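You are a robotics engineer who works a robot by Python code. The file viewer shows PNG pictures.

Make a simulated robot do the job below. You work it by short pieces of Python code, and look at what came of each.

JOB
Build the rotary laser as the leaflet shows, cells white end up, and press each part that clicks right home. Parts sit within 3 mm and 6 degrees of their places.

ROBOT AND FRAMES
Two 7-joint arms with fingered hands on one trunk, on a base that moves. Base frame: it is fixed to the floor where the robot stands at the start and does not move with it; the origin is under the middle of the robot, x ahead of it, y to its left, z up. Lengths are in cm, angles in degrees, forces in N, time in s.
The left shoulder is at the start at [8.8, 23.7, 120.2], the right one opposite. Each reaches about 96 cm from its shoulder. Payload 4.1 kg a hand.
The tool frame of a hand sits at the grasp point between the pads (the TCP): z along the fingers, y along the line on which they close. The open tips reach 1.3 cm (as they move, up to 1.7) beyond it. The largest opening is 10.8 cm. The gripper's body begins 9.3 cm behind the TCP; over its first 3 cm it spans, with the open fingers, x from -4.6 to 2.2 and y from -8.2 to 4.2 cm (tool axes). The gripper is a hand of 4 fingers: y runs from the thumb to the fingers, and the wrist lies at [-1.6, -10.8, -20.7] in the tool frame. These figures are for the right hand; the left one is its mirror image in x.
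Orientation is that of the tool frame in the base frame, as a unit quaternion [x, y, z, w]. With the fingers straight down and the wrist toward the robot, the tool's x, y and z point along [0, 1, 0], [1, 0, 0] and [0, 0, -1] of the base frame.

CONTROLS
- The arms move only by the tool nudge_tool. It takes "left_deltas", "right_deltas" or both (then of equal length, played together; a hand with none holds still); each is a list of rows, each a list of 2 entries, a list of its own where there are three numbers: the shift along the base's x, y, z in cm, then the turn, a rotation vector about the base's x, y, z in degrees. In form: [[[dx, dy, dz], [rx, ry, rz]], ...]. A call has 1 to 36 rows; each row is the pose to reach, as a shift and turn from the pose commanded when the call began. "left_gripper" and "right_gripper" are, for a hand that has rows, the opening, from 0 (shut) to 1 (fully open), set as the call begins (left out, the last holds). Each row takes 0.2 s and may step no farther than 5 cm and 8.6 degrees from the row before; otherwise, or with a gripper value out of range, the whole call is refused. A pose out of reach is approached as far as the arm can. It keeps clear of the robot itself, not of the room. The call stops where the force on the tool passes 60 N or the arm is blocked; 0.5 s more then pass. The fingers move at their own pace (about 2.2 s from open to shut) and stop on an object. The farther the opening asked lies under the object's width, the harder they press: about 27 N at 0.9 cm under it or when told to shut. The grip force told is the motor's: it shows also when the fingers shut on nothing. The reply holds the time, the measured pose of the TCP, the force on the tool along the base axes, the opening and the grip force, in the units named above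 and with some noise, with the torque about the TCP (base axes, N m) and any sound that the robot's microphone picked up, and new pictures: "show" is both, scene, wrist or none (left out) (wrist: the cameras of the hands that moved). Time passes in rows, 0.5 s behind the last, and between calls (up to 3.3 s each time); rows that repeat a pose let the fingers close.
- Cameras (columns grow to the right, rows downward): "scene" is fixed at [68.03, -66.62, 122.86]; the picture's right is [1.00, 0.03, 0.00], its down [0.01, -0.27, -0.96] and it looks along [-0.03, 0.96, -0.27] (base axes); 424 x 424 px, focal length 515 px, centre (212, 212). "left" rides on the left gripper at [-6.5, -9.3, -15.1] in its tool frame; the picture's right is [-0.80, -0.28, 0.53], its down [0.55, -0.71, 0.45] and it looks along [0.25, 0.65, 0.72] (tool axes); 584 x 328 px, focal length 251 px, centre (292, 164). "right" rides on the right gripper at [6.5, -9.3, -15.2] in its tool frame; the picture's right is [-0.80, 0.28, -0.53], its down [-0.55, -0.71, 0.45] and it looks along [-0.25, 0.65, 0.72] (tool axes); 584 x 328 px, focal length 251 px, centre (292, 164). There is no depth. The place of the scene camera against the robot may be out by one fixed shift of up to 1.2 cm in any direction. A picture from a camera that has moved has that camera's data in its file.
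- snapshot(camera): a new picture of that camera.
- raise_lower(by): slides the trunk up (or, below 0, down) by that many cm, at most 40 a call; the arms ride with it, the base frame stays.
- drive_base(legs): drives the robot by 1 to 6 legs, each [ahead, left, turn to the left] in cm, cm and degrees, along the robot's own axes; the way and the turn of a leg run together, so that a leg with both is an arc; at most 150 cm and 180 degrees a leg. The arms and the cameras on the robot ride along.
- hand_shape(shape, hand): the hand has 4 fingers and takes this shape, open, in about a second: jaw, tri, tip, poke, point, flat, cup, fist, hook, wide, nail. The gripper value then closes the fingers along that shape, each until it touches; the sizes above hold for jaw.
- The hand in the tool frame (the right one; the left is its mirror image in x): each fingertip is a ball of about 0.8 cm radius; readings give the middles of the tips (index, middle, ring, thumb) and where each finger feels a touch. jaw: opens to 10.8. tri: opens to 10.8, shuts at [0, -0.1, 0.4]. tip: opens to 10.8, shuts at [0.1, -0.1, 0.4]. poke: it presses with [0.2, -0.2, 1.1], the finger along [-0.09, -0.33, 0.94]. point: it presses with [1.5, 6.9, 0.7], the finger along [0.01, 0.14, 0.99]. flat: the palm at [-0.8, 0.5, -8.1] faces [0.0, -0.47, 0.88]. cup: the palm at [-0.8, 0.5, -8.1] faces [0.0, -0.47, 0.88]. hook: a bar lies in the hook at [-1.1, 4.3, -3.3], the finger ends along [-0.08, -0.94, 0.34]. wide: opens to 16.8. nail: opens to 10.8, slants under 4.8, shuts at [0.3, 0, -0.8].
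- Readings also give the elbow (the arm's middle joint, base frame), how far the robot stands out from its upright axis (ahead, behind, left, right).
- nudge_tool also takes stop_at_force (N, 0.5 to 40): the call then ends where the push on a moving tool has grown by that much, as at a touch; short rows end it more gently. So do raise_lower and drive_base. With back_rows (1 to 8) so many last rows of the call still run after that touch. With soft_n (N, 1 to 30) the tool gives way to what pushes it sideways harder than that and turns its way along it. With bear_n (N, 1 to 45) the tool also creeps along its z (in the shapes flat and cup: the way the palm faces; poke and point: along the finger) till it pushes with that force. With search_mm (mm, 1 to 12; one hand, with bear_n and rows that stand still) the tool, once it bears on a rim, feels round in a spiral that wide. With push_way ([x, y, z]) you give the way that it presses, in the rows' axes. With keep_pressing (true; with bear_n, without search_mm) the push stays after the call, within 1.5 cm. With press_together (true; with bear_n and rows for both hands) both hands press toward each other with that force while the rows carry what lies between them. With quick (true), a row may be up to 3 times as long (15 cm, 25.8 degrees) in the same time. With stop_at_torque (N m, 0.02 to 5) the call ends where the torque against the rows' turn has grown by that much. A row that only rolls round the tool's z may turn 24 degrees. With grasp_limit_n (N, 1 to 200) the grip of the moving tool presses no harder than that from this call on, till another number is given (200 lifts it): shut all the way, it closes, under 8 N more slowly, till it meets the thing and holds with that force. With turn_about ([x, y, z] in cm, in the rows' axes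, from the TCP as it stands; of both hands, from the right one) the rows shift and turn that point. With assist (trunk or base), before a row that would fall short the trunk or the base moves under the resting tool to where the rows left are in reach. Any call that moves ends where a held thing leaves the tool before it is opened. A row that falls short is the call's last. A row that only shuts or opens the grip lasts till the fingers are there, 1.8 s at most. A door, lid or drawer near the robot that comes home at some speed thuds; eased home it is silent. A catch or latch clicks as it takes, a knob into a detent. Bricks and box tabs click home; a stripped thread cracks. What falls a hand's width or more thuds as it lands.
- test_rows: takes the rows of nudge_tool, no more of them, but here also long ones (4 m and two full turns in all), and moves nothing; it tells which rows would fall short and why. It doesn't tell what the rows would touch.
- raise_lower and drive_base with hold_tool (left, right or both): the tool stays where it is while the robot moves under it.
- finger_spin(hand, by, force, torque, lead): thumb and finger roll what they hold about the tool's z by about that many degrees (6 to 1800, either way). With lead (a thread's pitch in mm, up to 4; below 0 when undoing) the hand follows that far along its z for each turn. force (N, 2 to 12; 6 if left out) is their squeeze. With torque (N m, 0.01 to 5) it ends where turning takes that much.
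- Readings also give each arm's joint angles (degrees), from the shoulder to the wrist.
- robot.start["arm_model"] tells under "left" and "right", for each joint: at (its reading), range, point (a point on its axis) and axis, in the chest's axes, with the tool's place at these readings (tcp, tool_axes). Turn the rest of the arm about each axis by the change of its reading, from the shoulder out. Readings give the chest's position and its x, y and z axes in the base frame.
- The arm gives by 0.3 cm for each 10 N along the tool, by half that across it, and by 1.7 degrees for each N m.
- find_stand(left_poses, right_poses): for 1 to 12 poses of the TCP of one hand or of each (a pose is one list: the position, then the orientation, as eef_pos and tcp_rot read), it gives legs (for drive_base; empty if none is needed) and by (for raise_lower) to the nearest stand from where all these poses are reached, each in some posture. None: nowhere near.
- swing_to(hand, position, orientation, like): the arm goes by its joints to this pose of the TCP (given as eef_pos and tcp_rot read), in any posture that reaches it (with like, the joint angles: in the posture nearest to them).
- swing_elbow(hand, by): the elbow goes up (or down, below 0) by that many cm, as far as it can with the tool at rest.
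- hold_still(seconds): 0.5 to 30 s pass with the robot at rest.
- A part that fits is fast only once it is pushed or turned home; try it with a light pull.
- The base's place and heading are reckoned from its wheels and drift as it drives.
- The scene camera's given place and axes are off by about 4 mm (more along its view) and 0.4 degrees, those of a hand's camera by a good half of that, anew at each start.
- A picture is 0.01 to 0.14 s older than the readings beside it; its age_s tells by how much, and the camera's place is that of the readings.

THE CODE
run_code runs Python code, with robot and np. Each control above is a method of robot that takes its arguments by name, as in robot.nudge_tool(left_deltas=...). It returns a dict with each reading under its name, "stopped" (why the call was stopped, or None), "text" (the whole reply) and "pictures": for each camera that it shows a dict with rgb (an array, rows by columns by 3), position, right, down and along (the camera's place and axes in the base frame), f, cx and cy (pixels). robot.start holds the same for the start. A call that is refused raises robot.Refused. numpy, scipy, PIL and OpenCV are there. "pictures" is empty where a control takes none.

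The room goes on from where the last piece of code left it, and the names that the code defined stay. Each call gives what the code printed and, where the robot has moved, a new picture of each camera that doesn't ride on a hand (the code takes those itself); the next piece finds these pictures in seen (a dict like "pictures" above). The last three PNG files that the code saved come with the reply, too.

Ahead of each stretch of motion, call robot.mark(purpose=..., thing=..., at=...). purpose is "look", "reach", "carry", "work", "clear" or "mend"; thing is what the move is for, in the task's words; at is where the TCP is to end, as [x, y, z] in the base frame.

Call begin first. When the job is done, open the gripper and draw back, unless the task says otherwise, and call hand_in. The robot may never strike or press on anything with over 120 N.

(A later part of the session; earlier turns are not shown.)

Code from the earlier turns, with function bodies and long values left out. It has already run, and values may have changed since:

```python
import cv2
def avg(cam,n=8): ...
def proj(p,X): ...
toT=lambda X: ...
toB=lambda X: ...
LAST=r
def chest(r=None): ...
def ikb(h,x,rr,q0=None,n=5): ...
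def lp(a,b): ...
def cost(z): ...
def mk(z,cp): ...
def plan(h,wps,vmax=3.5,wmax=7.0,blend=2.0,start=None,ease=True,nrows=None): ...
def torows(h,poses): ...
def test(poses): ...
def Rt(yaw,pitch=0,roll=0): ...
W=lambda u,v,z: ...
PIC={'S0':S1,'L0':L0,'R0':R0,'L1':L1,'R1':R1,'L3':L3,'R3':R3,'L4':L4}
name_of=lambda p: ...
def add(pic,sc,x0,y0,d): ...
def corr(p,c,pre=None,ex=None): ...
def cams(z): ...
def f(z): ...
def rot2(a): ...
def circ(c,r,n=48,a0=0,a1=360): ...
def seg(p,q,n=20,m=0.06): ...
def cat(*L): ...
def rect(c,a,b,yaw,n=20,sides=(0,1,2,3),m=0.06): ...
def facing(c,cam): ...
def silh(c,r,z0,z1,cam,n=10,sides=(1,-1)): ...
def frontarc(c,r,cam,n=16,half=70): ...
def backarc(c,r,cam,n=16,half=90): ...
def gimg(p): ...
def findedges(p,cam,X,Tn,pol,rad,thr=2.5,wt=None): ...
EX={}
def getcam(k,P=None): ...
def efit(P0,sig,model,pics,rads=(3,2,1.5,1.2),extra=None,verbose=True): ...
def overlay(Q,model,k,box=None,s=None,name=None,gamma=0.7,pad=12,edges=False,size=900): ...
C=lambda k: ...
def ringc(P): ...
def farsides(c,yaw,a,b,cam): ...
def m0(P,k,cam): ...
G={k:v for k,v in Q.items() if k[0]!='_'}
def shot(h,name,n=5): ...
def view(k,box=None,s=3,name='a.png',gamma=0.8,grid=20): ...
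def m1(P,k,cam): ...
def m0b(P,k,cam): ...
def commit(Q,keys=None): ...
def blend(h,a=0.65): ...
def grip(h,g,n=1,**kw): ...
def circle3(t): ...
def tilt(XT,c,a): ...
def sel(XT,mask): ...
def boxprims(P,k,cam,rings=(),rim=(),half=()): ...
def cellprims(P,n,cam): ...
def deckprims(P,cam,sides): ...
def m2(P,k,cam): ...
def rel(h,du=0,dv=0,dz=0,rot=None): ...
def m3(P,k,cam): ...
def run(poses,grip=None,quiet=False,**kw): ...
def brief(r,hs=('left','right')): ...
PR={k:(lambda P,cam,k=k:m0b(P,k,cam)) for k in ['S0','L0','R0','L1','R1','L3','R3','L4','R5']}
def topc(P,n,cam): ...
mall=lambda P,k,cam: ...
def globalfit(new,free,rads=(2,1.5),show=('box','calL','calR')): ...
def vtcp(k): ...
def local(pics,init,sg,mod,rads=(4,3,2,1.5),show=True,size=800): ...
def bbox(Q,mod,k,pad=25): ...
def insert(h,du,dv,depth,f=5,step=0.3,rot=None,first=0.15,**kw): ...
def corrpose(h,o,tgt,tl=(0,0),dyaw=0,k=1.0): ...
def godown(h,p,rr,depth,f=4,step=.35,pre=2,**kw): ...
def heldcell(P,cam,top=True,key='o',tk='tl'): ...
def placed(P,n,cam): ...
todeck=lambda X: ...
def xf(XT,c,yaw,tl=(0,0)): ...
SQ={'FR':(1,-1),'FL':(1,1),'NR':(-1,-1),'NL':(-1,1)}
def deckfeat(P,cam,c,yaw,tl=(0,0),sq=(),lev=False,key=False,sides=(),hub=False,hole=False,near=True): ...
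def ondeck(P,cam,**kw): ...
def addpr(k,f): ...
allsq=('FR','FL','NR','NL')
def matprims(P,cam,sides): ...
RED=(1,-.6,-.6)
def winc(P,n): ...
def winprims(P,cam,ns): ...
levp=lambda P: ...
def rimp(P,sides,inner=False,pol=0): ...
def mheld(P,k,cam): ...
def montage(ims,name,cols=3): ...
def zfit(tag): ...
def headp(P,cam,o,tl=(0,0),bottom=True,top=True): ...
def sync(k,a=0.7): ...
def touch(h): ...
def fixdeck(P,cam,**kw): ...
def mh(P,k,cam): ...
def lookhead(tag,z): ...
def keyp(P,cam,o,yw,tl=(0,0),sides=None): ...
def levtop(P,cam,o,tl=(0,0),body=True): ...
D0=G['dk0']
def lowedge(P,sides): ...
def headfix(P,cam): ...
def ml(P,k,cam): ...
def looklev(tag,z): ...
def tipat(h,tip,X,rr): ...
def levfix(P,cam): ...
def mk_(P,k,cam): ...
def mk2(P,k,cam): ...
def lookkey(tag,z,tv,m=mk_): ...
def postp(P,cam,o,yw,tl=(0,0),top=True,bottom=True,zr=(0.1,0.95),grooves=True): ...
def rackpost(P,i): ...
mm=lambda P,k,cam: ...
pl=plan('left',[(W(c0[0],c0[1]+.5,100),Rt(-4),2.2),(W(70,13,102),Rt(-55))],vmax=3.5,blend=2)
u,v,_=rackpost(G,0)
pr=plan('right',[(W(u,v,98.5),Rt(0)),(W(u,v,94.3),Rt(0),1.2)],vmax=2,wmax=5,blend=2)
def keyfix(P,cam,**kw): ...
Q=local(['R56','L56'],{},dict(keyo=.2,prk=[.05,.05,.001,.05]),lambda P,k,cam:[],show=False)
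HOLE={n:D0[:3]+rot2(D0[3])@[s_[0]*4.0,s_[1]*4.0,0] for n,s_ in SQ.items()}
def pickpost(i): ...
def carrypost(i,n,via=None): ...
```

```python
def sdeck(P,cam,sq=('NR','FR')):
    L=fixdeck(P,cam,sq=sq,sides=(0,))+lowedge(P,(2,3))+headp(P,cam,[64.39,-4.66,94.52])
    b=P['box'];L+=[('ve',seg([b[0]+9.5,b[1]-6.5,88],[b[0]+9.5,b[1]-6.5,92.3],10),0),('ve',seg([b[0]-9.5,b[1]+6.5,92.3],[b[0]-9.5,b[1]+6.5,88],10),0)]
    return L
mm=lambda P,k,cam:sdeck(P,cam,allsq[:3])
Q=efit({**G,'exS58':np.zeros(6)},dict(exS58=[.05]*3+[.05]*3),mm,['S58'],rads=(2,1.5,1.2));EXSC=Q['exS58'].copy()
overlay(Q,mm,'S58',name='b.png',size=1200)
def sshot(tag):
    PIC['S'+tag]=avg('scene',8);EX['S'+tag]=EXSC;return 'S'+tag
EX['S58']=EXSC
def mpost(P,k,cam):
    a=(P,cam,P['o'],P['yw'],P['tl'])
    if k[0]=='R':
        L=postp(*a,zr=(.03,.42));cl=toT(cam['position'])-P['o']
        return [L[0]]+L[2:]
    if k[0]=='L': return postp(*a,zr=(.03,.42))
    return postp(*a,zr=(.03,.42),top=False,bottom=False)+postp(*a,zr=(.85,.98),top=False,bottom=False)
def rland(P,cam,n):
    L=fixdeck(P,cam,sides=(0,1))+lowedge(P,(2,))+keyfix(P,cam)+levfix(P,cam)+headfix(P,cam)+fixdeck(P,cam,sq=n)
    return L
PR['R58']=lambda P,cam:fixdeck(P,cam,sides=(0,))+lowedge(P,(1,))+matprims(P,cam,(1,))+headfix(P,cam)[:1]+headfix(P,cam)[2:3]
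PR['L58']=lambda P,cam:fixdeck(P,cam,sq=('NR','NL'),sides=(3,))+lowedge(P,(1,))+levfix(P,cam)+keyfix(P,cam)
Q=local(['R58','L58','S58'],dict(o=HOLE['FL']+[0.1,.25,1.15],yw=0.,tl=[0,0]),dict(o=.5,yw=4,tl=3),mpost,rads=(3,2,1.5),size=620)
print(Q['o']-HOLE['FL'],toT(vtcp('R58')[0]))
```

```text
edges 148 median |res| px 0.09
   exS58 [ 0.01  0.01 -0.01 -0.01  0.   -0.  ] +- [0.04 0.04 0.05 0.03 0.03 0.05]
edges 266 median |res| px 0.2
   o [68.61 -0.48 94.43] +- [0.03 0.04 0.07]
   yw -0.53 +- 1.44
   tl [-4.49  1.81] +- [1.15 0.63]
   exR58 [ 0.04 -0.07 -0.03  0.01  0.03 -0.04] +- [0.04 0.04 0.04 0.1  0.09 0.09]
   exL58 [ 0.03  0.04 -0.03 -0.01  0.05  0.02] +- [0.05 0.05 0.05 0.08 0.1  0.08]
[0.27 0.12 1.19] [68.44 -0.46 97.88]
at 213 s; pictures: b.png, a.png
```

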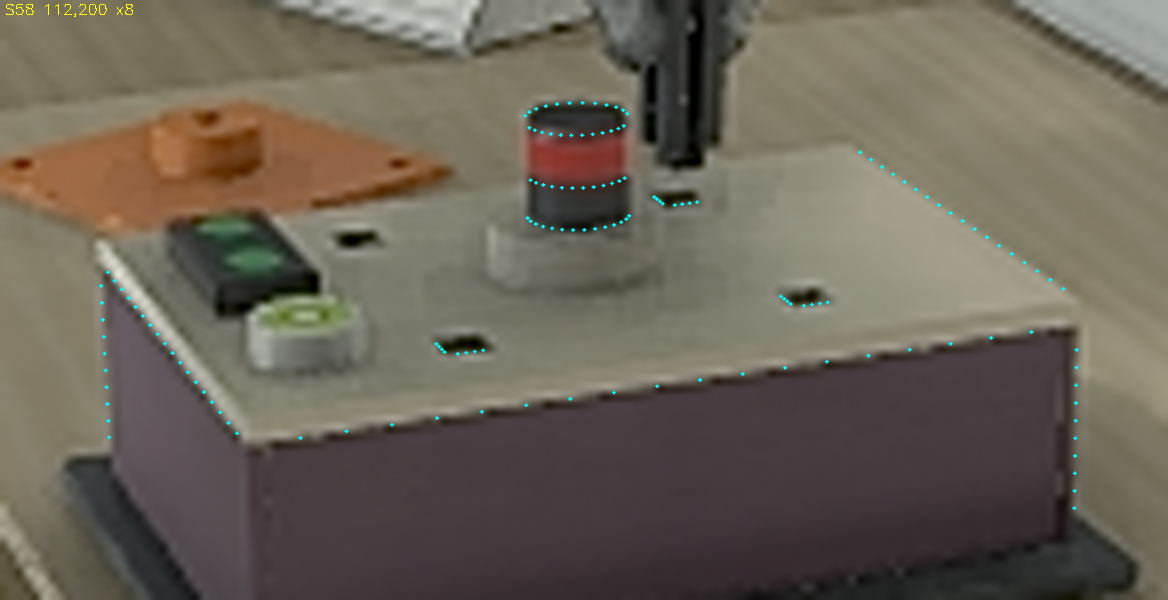

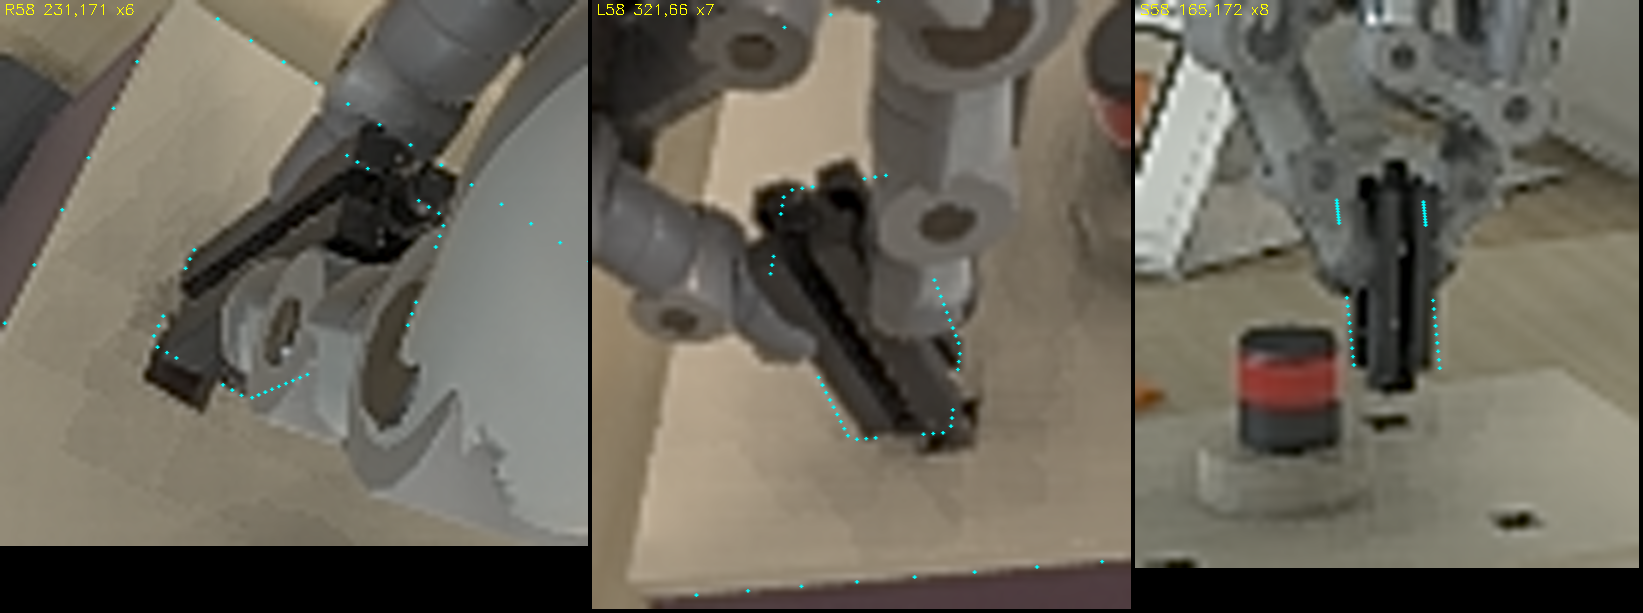

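```python
import inspect
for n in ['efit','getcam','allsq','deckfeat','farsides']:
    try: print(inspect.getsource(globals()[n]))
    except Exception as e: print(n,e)
print(HOLE,D0,SQ,RED)
view('R58',None,3,'a.png');view('L58',None,3,'b.png');view('S58',None,3,'c.png')
```

```text
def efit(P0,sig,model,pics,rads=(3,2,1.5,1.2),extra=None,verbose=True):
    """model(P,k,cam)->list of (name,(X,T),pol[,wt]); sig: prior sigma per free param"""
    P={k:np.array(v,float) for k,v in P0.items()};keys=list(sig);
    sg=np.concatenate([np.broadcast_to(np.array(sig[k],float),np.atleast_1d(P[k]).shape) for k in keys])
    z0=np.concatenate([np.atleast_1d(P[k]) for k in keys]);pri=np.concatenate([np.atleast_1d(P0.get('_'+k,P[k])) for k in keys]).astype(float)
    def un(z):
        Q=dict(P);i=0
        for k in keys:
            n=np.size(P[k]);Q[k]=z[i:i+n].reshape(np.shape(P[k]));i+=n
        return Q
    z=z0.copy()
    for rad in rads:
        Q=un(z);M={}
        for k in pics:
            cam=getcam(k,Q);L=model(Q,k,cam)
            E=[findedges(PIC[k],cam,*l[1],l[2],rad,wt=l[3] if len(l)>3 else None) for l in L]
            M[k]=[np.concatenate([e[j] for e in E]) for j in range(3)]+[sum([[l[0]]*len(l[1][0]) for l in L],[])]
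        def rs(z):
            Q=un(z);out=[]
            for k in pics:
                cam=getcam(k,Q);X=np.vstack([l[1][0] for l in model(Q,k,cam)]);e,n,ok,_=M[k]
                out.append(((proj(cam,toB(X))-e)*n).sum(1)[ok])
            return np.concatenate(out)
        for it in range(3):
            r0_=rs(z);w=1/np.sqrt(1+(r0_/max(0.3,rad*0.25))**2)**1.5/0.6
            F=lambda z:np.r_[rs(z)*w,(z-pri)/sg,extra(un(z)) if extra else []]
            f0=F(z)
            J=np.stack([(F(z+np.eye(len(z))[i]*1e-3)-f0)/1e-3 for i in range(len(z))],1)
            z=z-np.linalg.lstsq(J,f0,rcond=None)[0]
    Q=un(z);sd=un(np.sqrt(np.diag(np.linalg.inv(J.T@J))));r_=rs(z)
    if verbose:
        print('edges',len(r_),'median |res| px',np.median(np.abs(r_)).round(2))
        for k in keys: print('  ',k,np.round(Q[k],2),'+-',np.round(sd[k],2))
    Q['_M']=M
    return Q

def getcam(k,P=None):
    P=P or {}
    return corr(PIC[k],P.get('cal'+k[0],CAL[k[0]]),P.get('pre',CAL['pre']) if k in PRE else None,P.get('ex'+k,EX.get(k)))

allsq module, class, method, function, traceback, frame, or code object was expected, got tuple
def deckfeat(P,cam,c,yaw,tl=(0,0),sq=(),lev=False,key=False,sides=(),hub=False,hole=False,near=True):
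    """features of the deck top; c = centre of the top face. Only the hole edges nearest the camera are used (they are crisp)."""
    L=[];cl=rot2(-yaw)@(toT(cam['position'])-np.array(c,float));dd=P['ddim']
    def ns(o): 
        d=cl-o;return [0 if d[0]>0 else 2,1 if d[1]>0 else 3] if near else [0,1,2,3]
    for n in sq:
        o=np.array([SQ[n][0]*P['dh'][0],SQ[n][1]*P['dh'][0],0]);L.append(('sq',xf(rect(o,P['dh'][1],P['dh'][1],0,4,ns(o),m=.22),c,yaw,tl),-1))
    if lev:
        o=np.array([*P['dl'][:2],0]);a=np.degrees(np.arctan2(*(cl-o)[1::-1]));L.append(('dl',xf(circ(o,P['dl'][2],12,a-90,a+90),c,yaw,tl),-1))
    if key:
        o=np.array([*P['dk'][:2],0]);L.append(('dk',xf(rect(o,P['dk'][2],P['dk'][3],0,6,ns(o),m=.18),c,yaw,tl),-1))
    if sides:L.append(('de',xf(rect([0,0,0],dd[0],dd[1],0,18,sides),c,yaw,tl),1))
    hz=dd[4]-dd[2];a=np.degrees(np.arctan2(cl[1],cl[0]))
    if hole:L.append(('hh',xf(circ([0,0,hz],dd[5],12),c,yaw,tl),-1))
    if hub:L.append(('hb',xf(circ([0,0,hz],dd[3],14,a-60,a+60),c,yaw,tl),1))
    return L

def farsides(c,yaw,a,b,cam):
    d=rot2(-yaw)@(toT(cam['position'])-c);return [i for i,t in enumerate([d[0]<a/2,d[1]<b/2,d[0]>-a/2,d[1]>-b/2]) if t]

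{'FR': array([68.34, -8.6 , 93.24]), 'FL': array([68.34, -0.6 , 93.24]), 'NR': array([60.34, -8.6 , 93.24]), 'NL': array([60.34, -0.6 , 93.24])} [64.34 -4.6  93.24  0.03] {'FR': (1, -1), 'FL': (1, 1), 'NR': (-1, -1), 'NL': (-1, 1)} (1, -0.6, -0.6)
at 213 s; pictures: a.png, b.png, c.png
```

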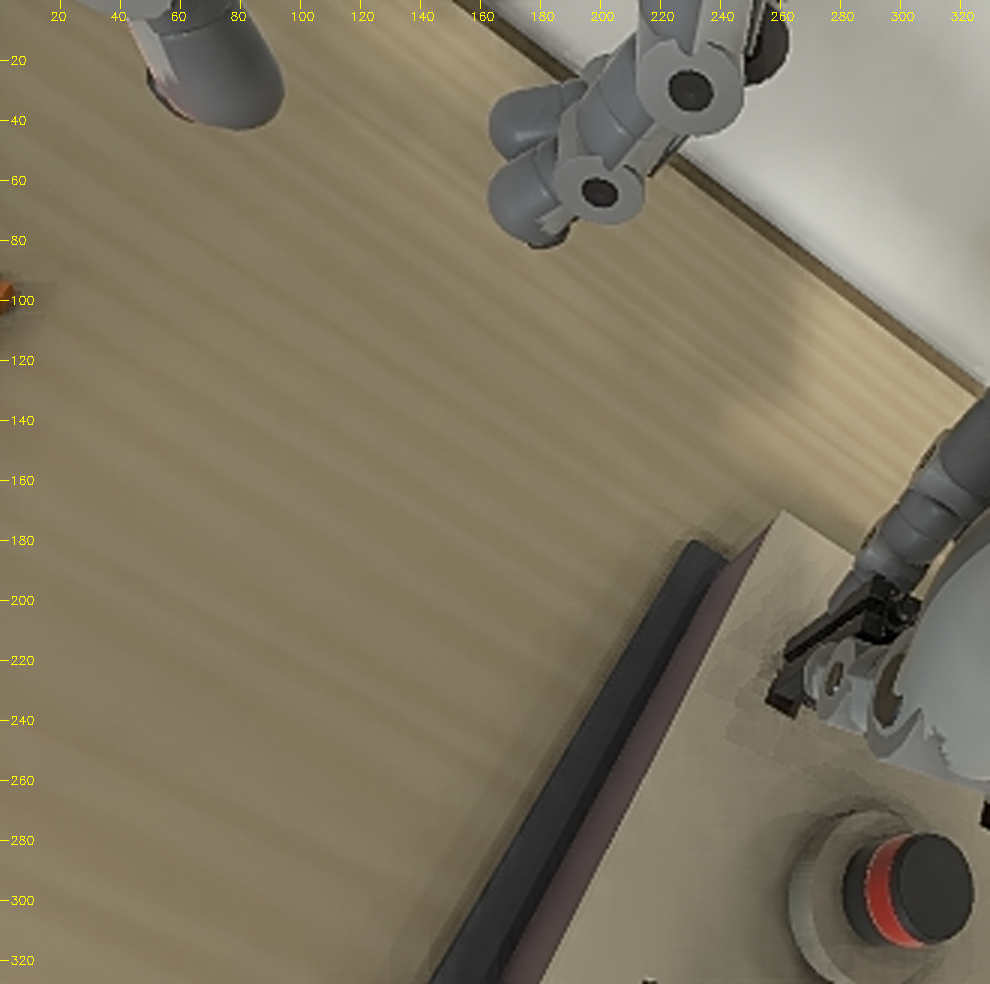

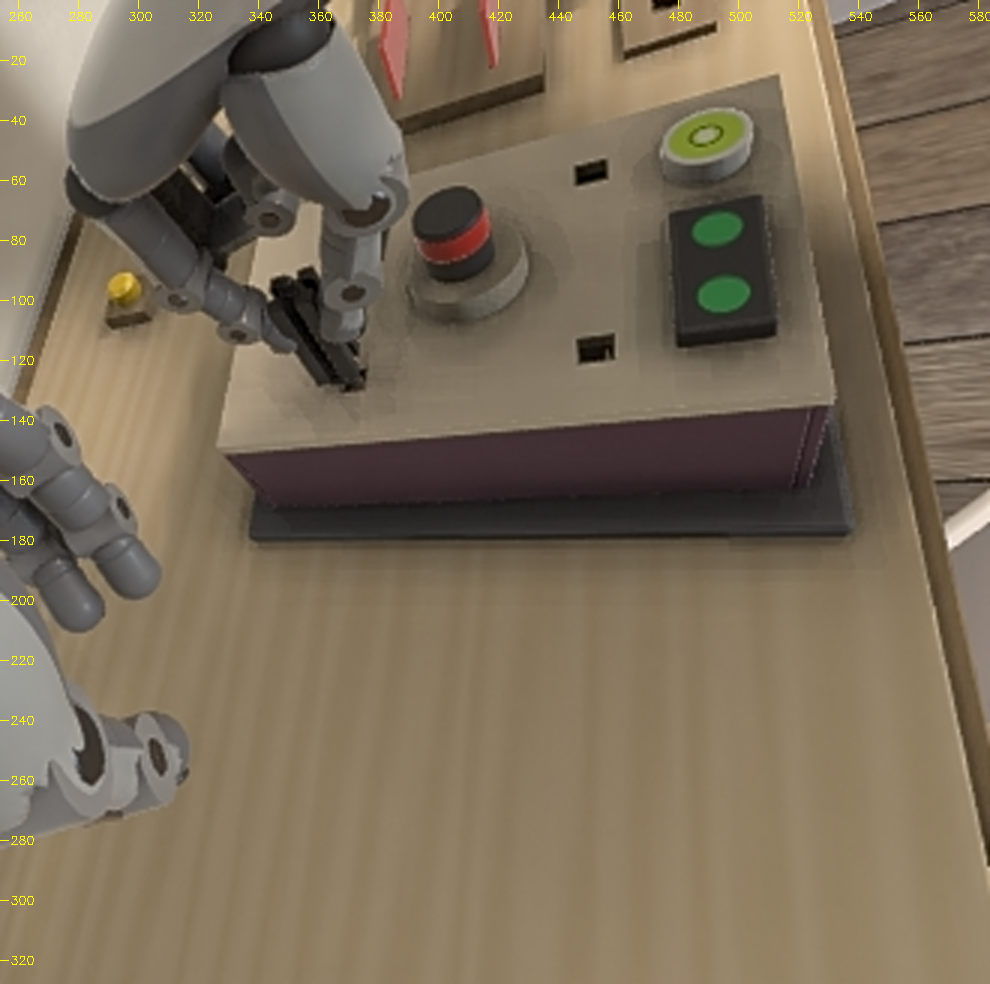

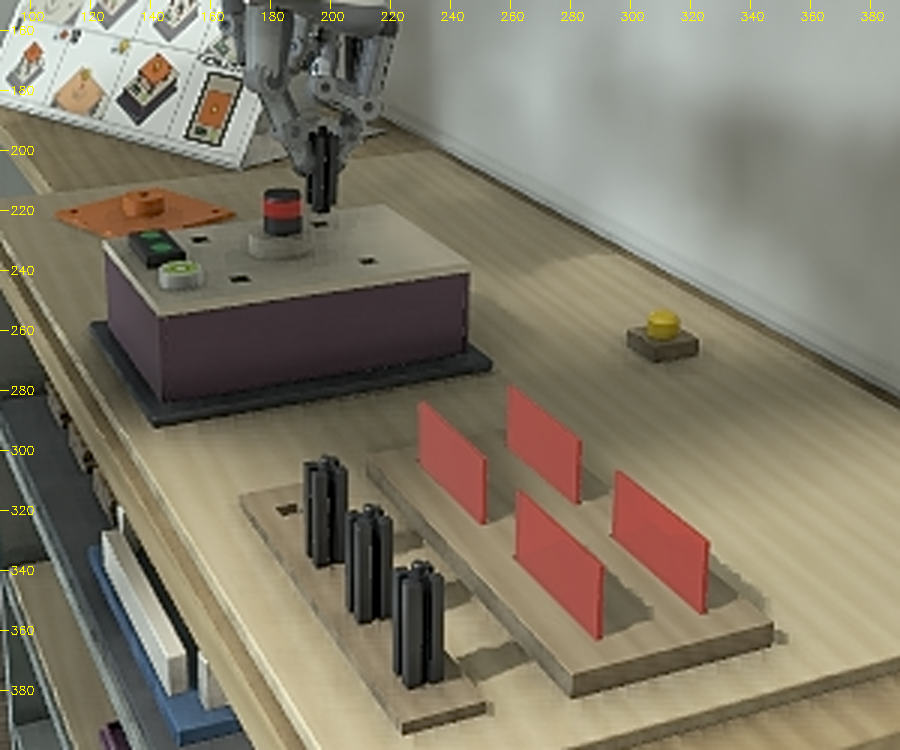

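```python
def wire(k,segs,box,s,Q=None,gamma=0.55,col=(0,255,255),raw=False):
    cam=getcam(k,Q);x0,y0,x1,y1=box
    a=255*(np.clip(np.asarray(PIC[k]['rgb'],np.float32)[y0:y1,x0:x1],0,255)/255)**gamma
    a=np.clip(cv2.resize(a,None,fx=s,fy=s,interpolation=cv2.INTER_CUBIC),0,255).astype('uint8').copy()
    if raw:return a
    for sg in segs:
        p,q=sg[:2];c=sg[2] if len(sg)>2 else col
        uv=proj(cam,toB(np.array([p,q],float)));P=((uv-[x0,y0])*s*16-8).astype(int)
        cv2.line(a,tuple(map(int,P[0])),tuple(map(int,P[1])),c,1,cv2.LINE_AA,4)
    cv2.putText(a,f'{k} {x0},{y0} x{s}',(4,14),0,0.5,(255,255,0),1)
    return a
def boxsegs(o,a,b,z0,z1,yw=0,tl=(0,0),col=(0,255,255)):
    k=np.array([[sx*a/2,sy*b/2,z] for z in(z0,z1) for sx,sy in [(1,-1),(1,1),(-1,1),(-1,-1)]]);k=xf((k,k),o,yw,tl)[0]
    return [(k[i],k[(i+1)%4],col) for i in range(4)]+[(k[4+i],k[4+(i+1)%4],col) for i in range(4)]+[(k[i],k[4+i],col) for i in range(4)]
def autobox(k,segs,pad=6,Q=None):
    uv=proj(getcam(k,Q),toB(np.array([p for s in segs for p in s[:2]])));H,Wd=PIC[k]['rgb'].shape[:2]
    lo=np.clip(uv.min(0)-pad,0,[Wd-2,H-2]).astype(int);hi=np.clip(uv.max(0)+pad,2,[Wd,H]).astype(int);return (*lo,*hi)
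def showw(ks,segs,size=600,name='a.png',Q=None,both=True,pad=6,gamma=.55):
    A=[];B=[]
    for k in ks:
        b=autobox(k,segs,pad,Q);s=max(1,min(16,int(size/max(b[2]-b[0],b[3]-b[1]))))
        A.append(wire(k,segs,b,s,Q,gamma));B.append(wire(k,segs,b,s,Q,gamma,raw=True))
    montage(A+(B if both else []),name,cols=len(ks))
def postsegs(o,yw=0,tl=(0,0),n='FL'):
    return boxsegs(o,1.6,1.6,0,4.32,yw,tl)+boxsegs(o,.96,.96,-.55,0,yw,tl,(255,255,0))+boxsegs(HOLE[n],1.02,1.02,0,0,0,(0,0),(255,0,0))
print(G['pd'])
showw(['R58','L58','S58'],postsegs([68.45,-.3,94.45]))
```

```text
[1.61 0.6  4.32]
at 213 s; pictures: a.png
```

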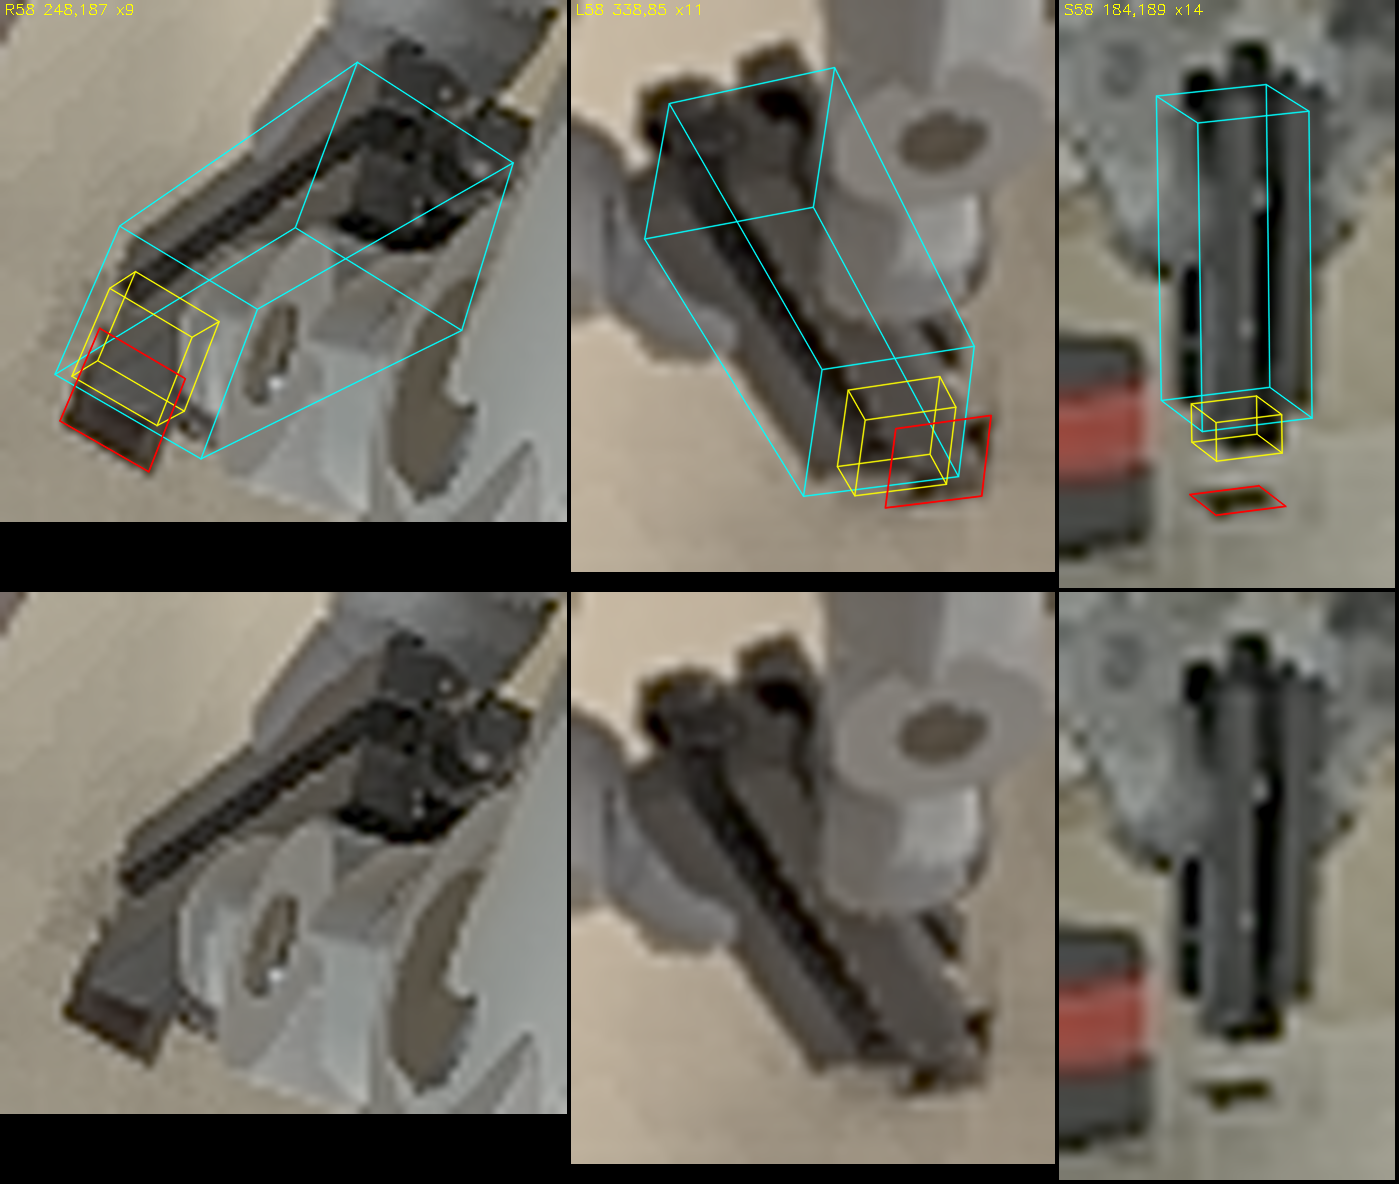

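```python
showw(['R58','L58','S58'],postsegs([68.46,-.48,94.55]),size=700,both=False)
for k in ['R58','L58','S58']: print(k,toT(C(k)['position']),toT(C(k)['along']))
```

```text
R58 [ 59.13   6.01 113.02] [ 0.65 -0.25 -0.72]
L58 [ 59.22  16.91 117.21] [ 0.58 -0.39 -0.72]
S58 [ 35.11 -88.85 122.9 ] [ 0.37  0.89 -0.28]
at 213 s; pictures: a.png
```

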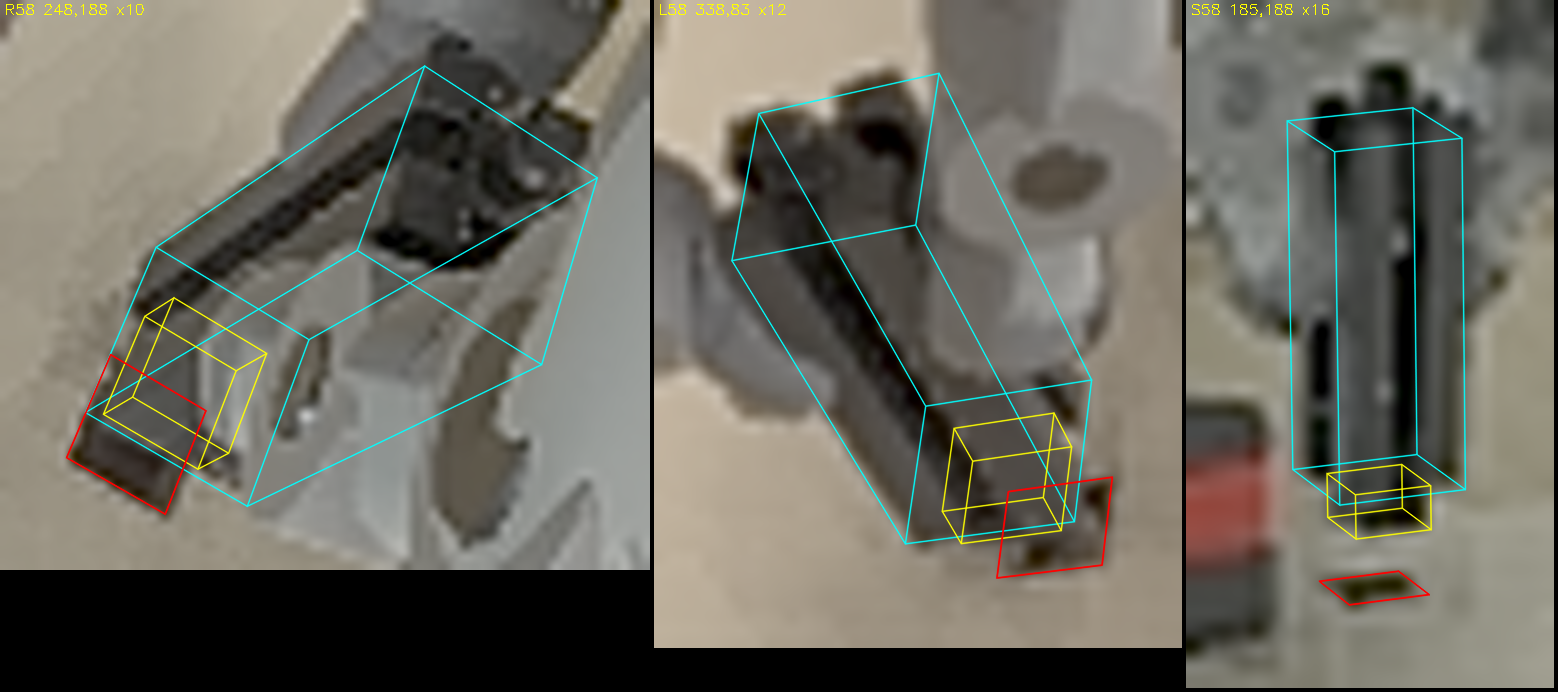

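```python
print(LAST['right_fingertips'],LAST['right_touch'])
print([k for k in PIC][-16:],G['prk'])
sg=[]
for i in (1,):
    o=rackpost(G,i);sg+=boxsegs(o,1.6,1.6,0,4.32)
ks=[k for k in ['R55','R56','R57'] if k in PIC]+['S58']
showw(ks,sg,size=600)
```

```text
[[0.34, 0.89, 0.42], [-0.84, -0.3, -6.24], [-2.77, -0.49, -7.11], [0.11, -0.94, 0.16]] [[0.23, 0.88, 0.34], None, None, [0.19, -0.78, 0.15]]
['L51', 'R51', 'S51', 'L52', 'R52', 'L53', 'R53', 'L54', 'R54', 'R55', 'R56', 'L56', 'R57', 'R58', 'L58', 'S58'] [ 57.37 -25.15   5.01  87.32]
at 213 s; pictures: a.png
```

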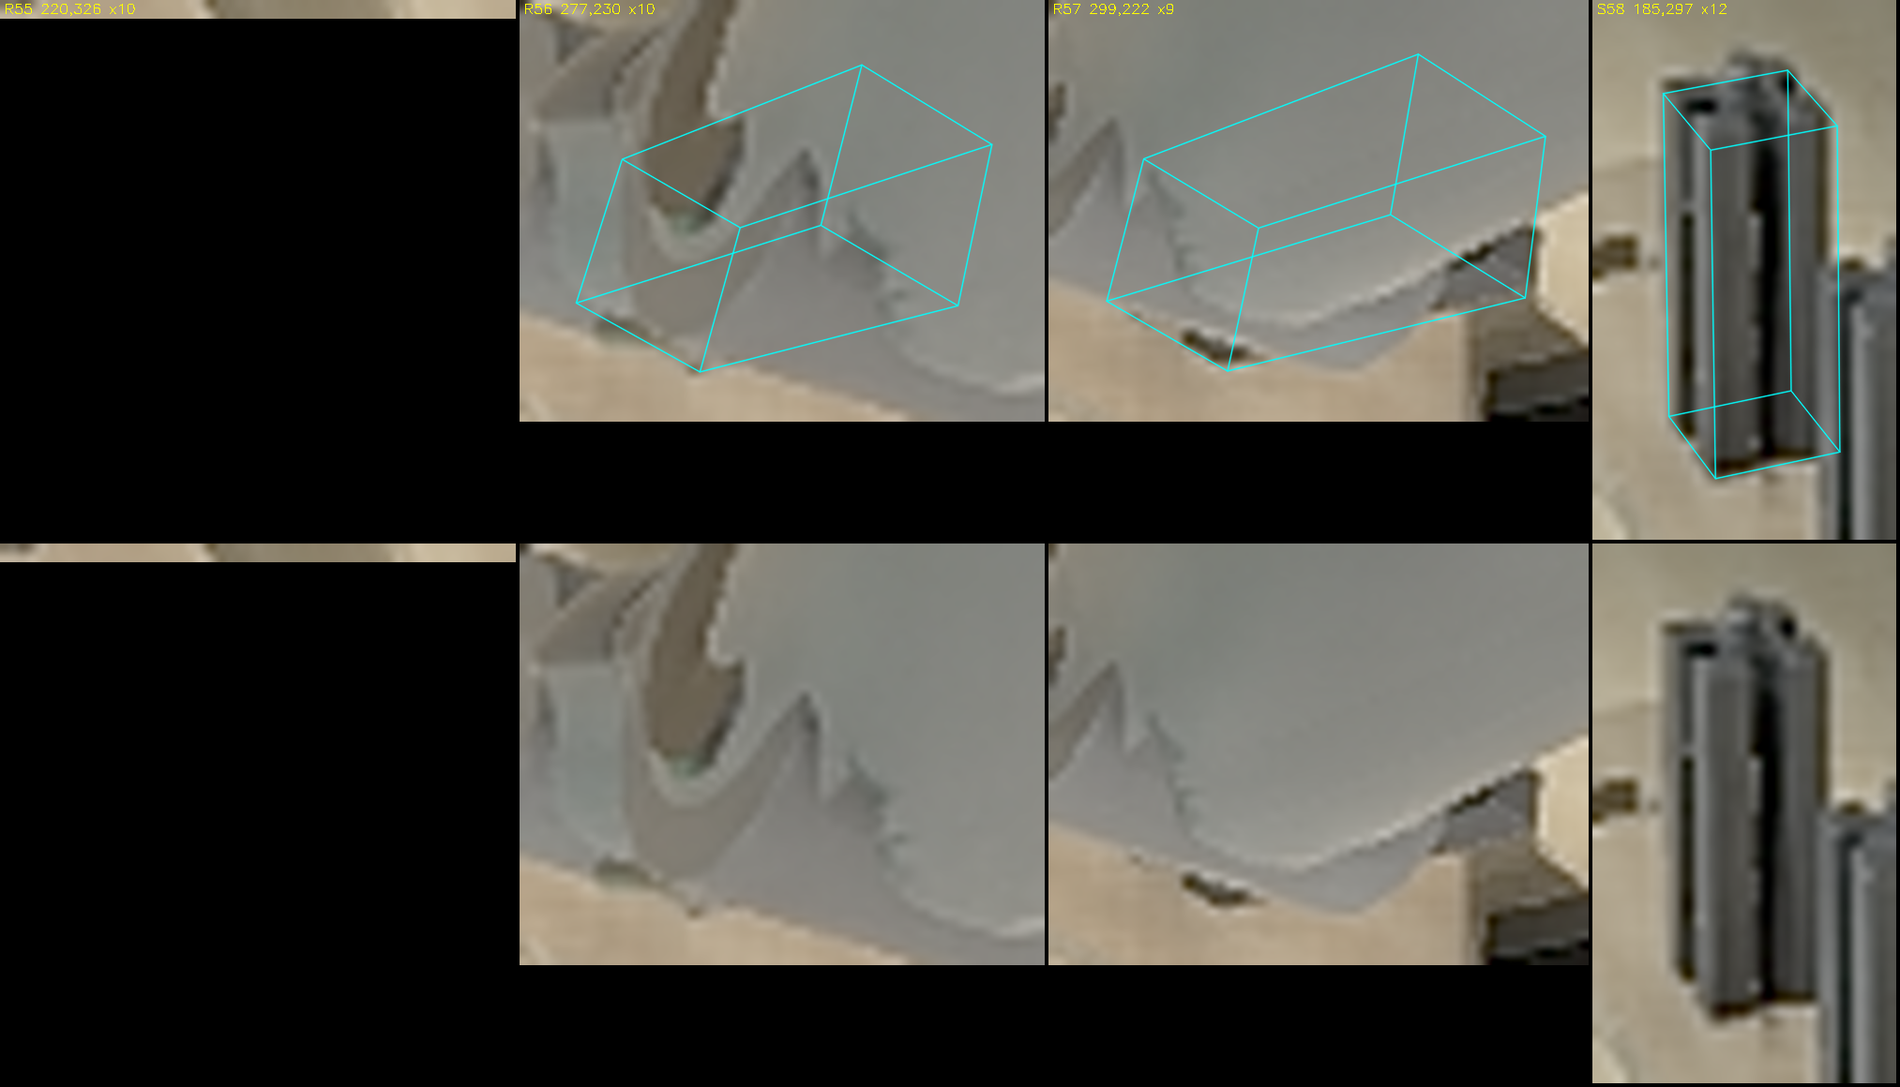

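```python
sg=boxsegs(rackpost(G,0),1.6,1.6,0,4.32)
showw(['R55','R56','R57','S51'],sg,size=480,gamma=.5)
for k in ['R56','R57','R58']:
    x,rr=vtcp(k);print(k,toT(x),toT(np.degrees((rr*Rt(0).inv()).as_rotvec())))
```

```text
R56 [ 57.25 -25.27  94.25] [-0.11  0.15 -0.09]
R57 [ 57.33 -25.04  90.68] [-0.13  0.1  -0.16]
R58 [68.44 -0.46 97.88] [-0.1   0.13 -0.1 ]
at 213 s; pictures: a.png
```

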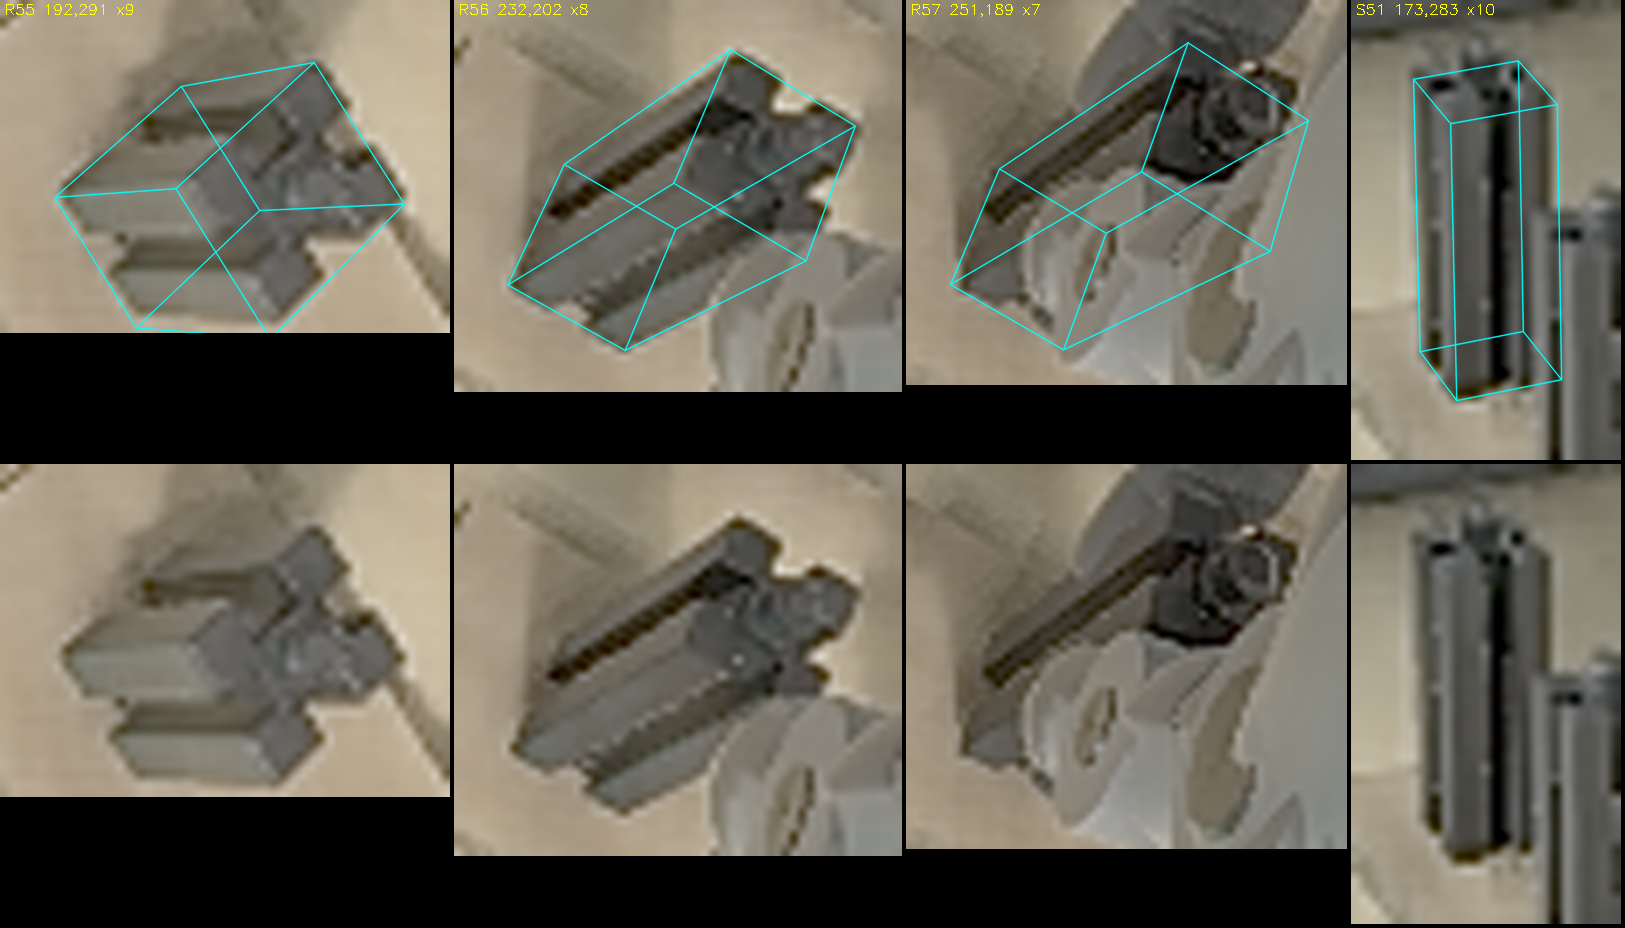

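```python
b=(246,184,314,246)
o57=rackpost(G,0);o58=o57+toT(vtcp('R58')[0]-vtcp('R57')[0]);print(o58)
def postedges(o,yw=0,tl=(0,0),a=1.6,g=.5,H=4.32,col=(0,255,255)):
    S=[];w=(a-g)/2
    for sx in(1,-1):
        for sy in(1,-1):
            c=xf((np.array([[sx*(g+w)/2,sy*(g+w)/2,0]]),np.eye(3)[:1]),o,yw,tl)[0][0]
            if (sx,sy)!=(1,-1): S+=boxsegs(c,w,w,0,H,yw,tl,col)
    return S
montage([wire('R57',postedges(o57),b,12,gamma=.5),wire('R58',postedges(o58),b,12,gamma=.5),wire('R57',[],b,12,gamma=.5),wire('R58',[],b,12,gamma=.5)],'a.png',2)
```

```text
[68.48 -0.57 94.53]
at 213 s; pictures: a.png
```

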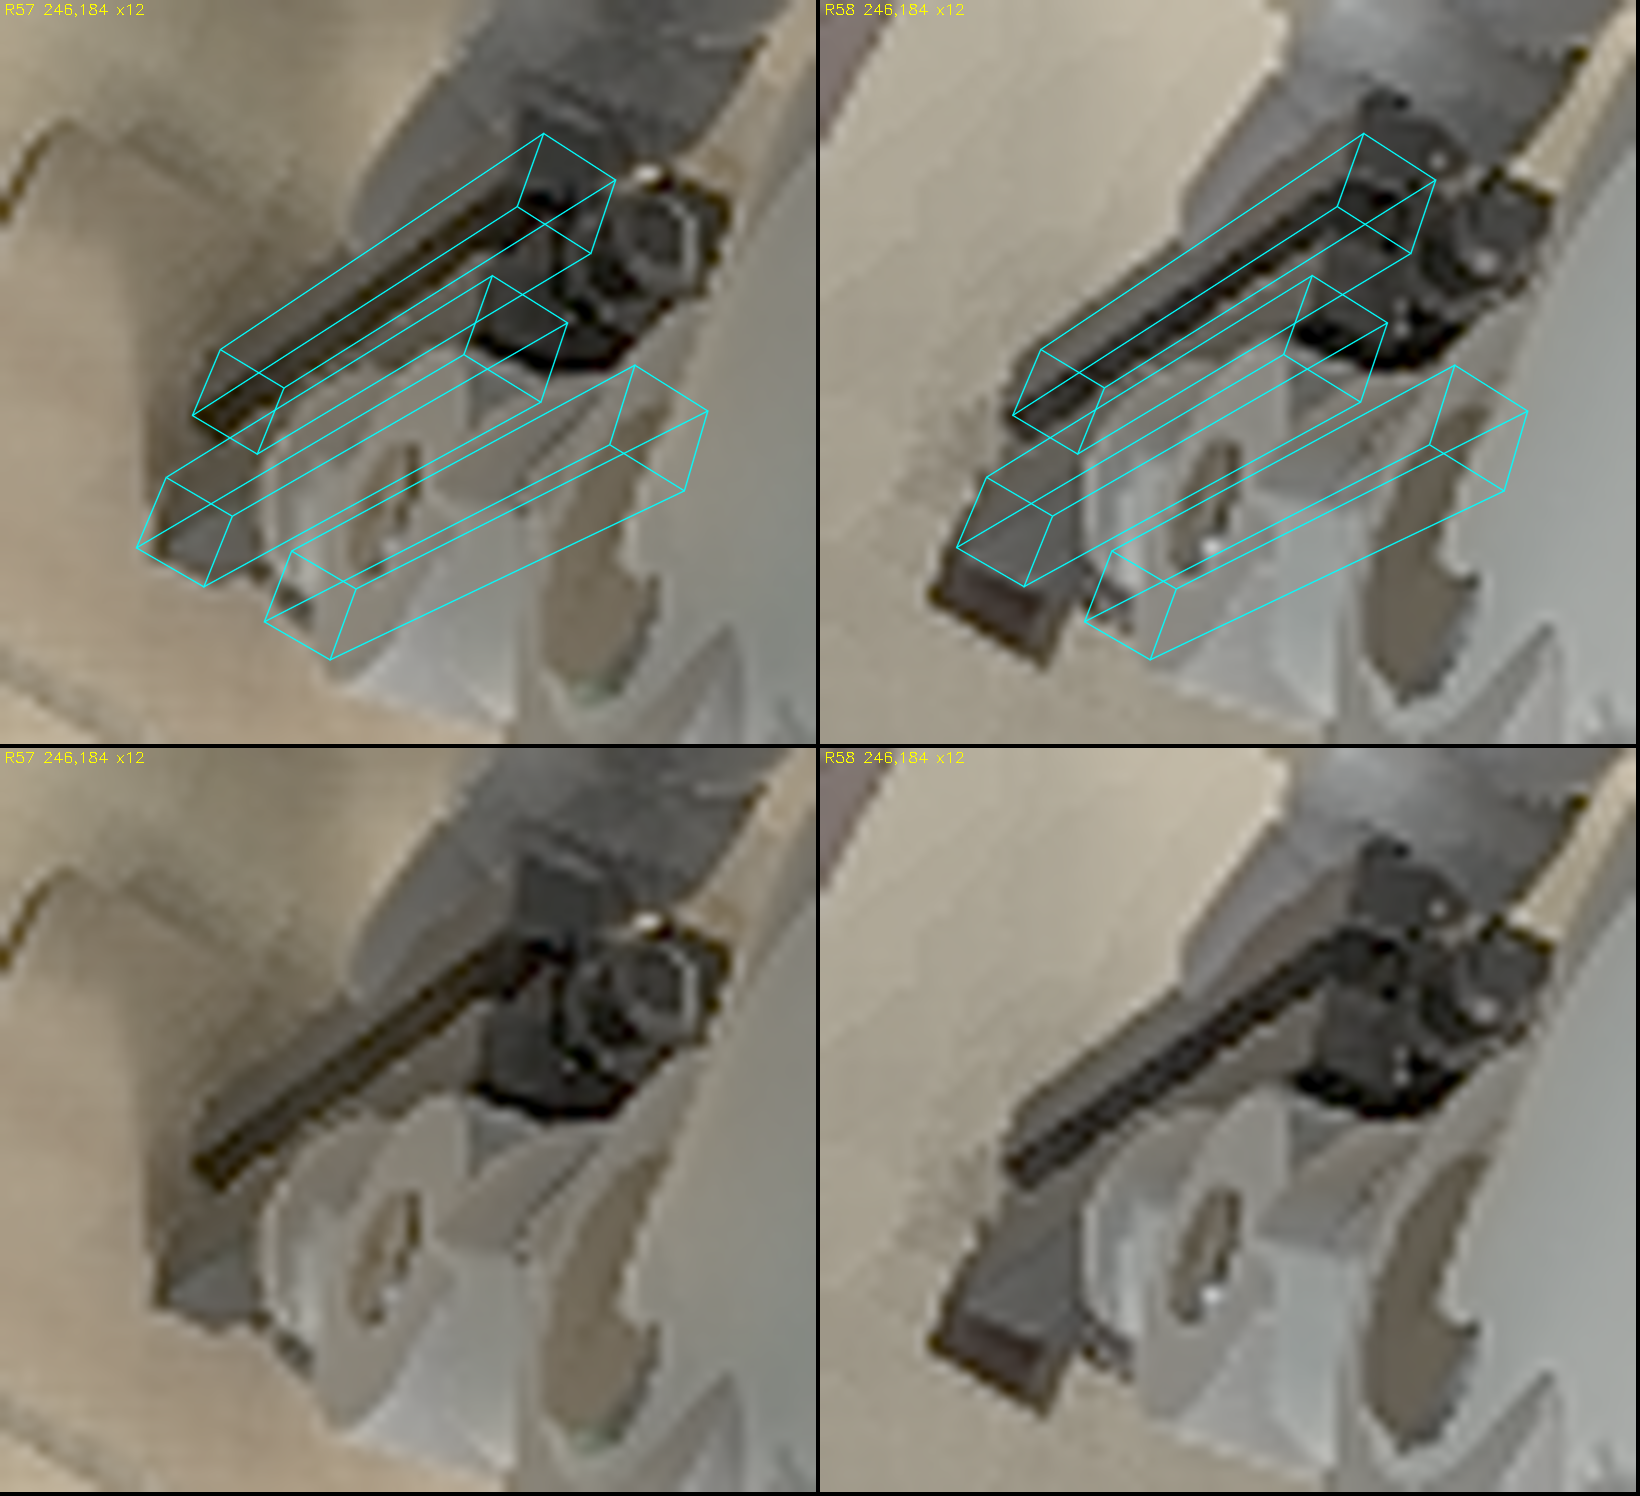

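```python
G['pg']=np.array([1.55,.46,.35,4.32])   # width, groove width, groove depth, height
def postq(P,k,cam,o,yw,tl,free=False):
    a,g,d,H=P['pg'];h=a/2;cl=rot2(-yw)@(toT(cam['position'])-np.array(o,float));L=[]
    def vert(x,y,z0,z1,side,n=9,nm='pv'):
        # side=+1: the darker side lies to the right as seen from the camera
        p,q=[x,y,z0*H],[x,y,z1*H];L.append((nm,xf(seg(p,q,n,0) if side<0 else seg(q,p,n,0),o,yw,tl),-1))
    if k[0] in 'RL':
        vert(h,h,.04,.95 if free else .42,1)
        vert(g/2,h,.08,.9,1,16,'g1');vert(g/2,h-d,.08,.88,-1,16,'g2')
        X,Tn=rect([0,0,0],a,a,0,10,(1,),m=.07);kp=[0,1,2,7,8] ;L.append(('pb',xf((X[kp],Tn[kp]),o,yw,tl),-1))
        if k[0]=='L' or free:
            X,Tn=rect([0,0,H],a,a,0,10,(0,),m=.07);kp=[7,8,9]+([0,1,2] if not free else []);L.append(('pt',xf((X[kp],Tn[kp]),o,yw,tl),-1))
        if free:
            vert(-h,-h,.04,.5,-1)
            X,Tn=rect([0,0,0],a,a,0,10,(2,),m=.07);kp=[0,1,2,7,8,9];L.append(('pb',xf((X[kp],Tn[kp]),o,yw,tl),-1))
    else:
        vert(-h,h,.04,.9 if free else .42,1);vert(h,-h,.45 if free else .04,.9 if free else .42,-1)
        vert(g/2,-h,.08,.85,-1,14,'g1')
    return L
print(cl if 'cl' in globals() else '')
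m=lambda P,k,cam:postq(P,k,cam,P['o'] if k[0]!='S' else P['o1'],P['yw'],(0,0),True)
Q=efit({**G,'o':rackpost(G,0),'o1':rackpost(G,1),'yw':0.},{'pg':[.1,.1,.15,.1],'o':[.1,.1,.03],'o1':[.1,.1,.03],'yw':1},m,['R55','R56','S58'],rads=(2,1.5,1.2))
montage([overlay(Q,m,k,size=600,gamma=.5) for k in ['R55','R56','S58']],'a.png')
```

```text
edges 125 median |res| px 0.22
   pg [1.57 0.4  0.25 4.35] +- [0.02 0.05 0.02 0.06]
   o [ 57.39 -25.19  87.32] +- [0.03 0.02 0.03]
   o1 [ 57.29 -30.13  87.32] +- [0.04 0.09 0.03]
   yw -0.36 +- 0.88
at 213 s; pictures: a.png
```

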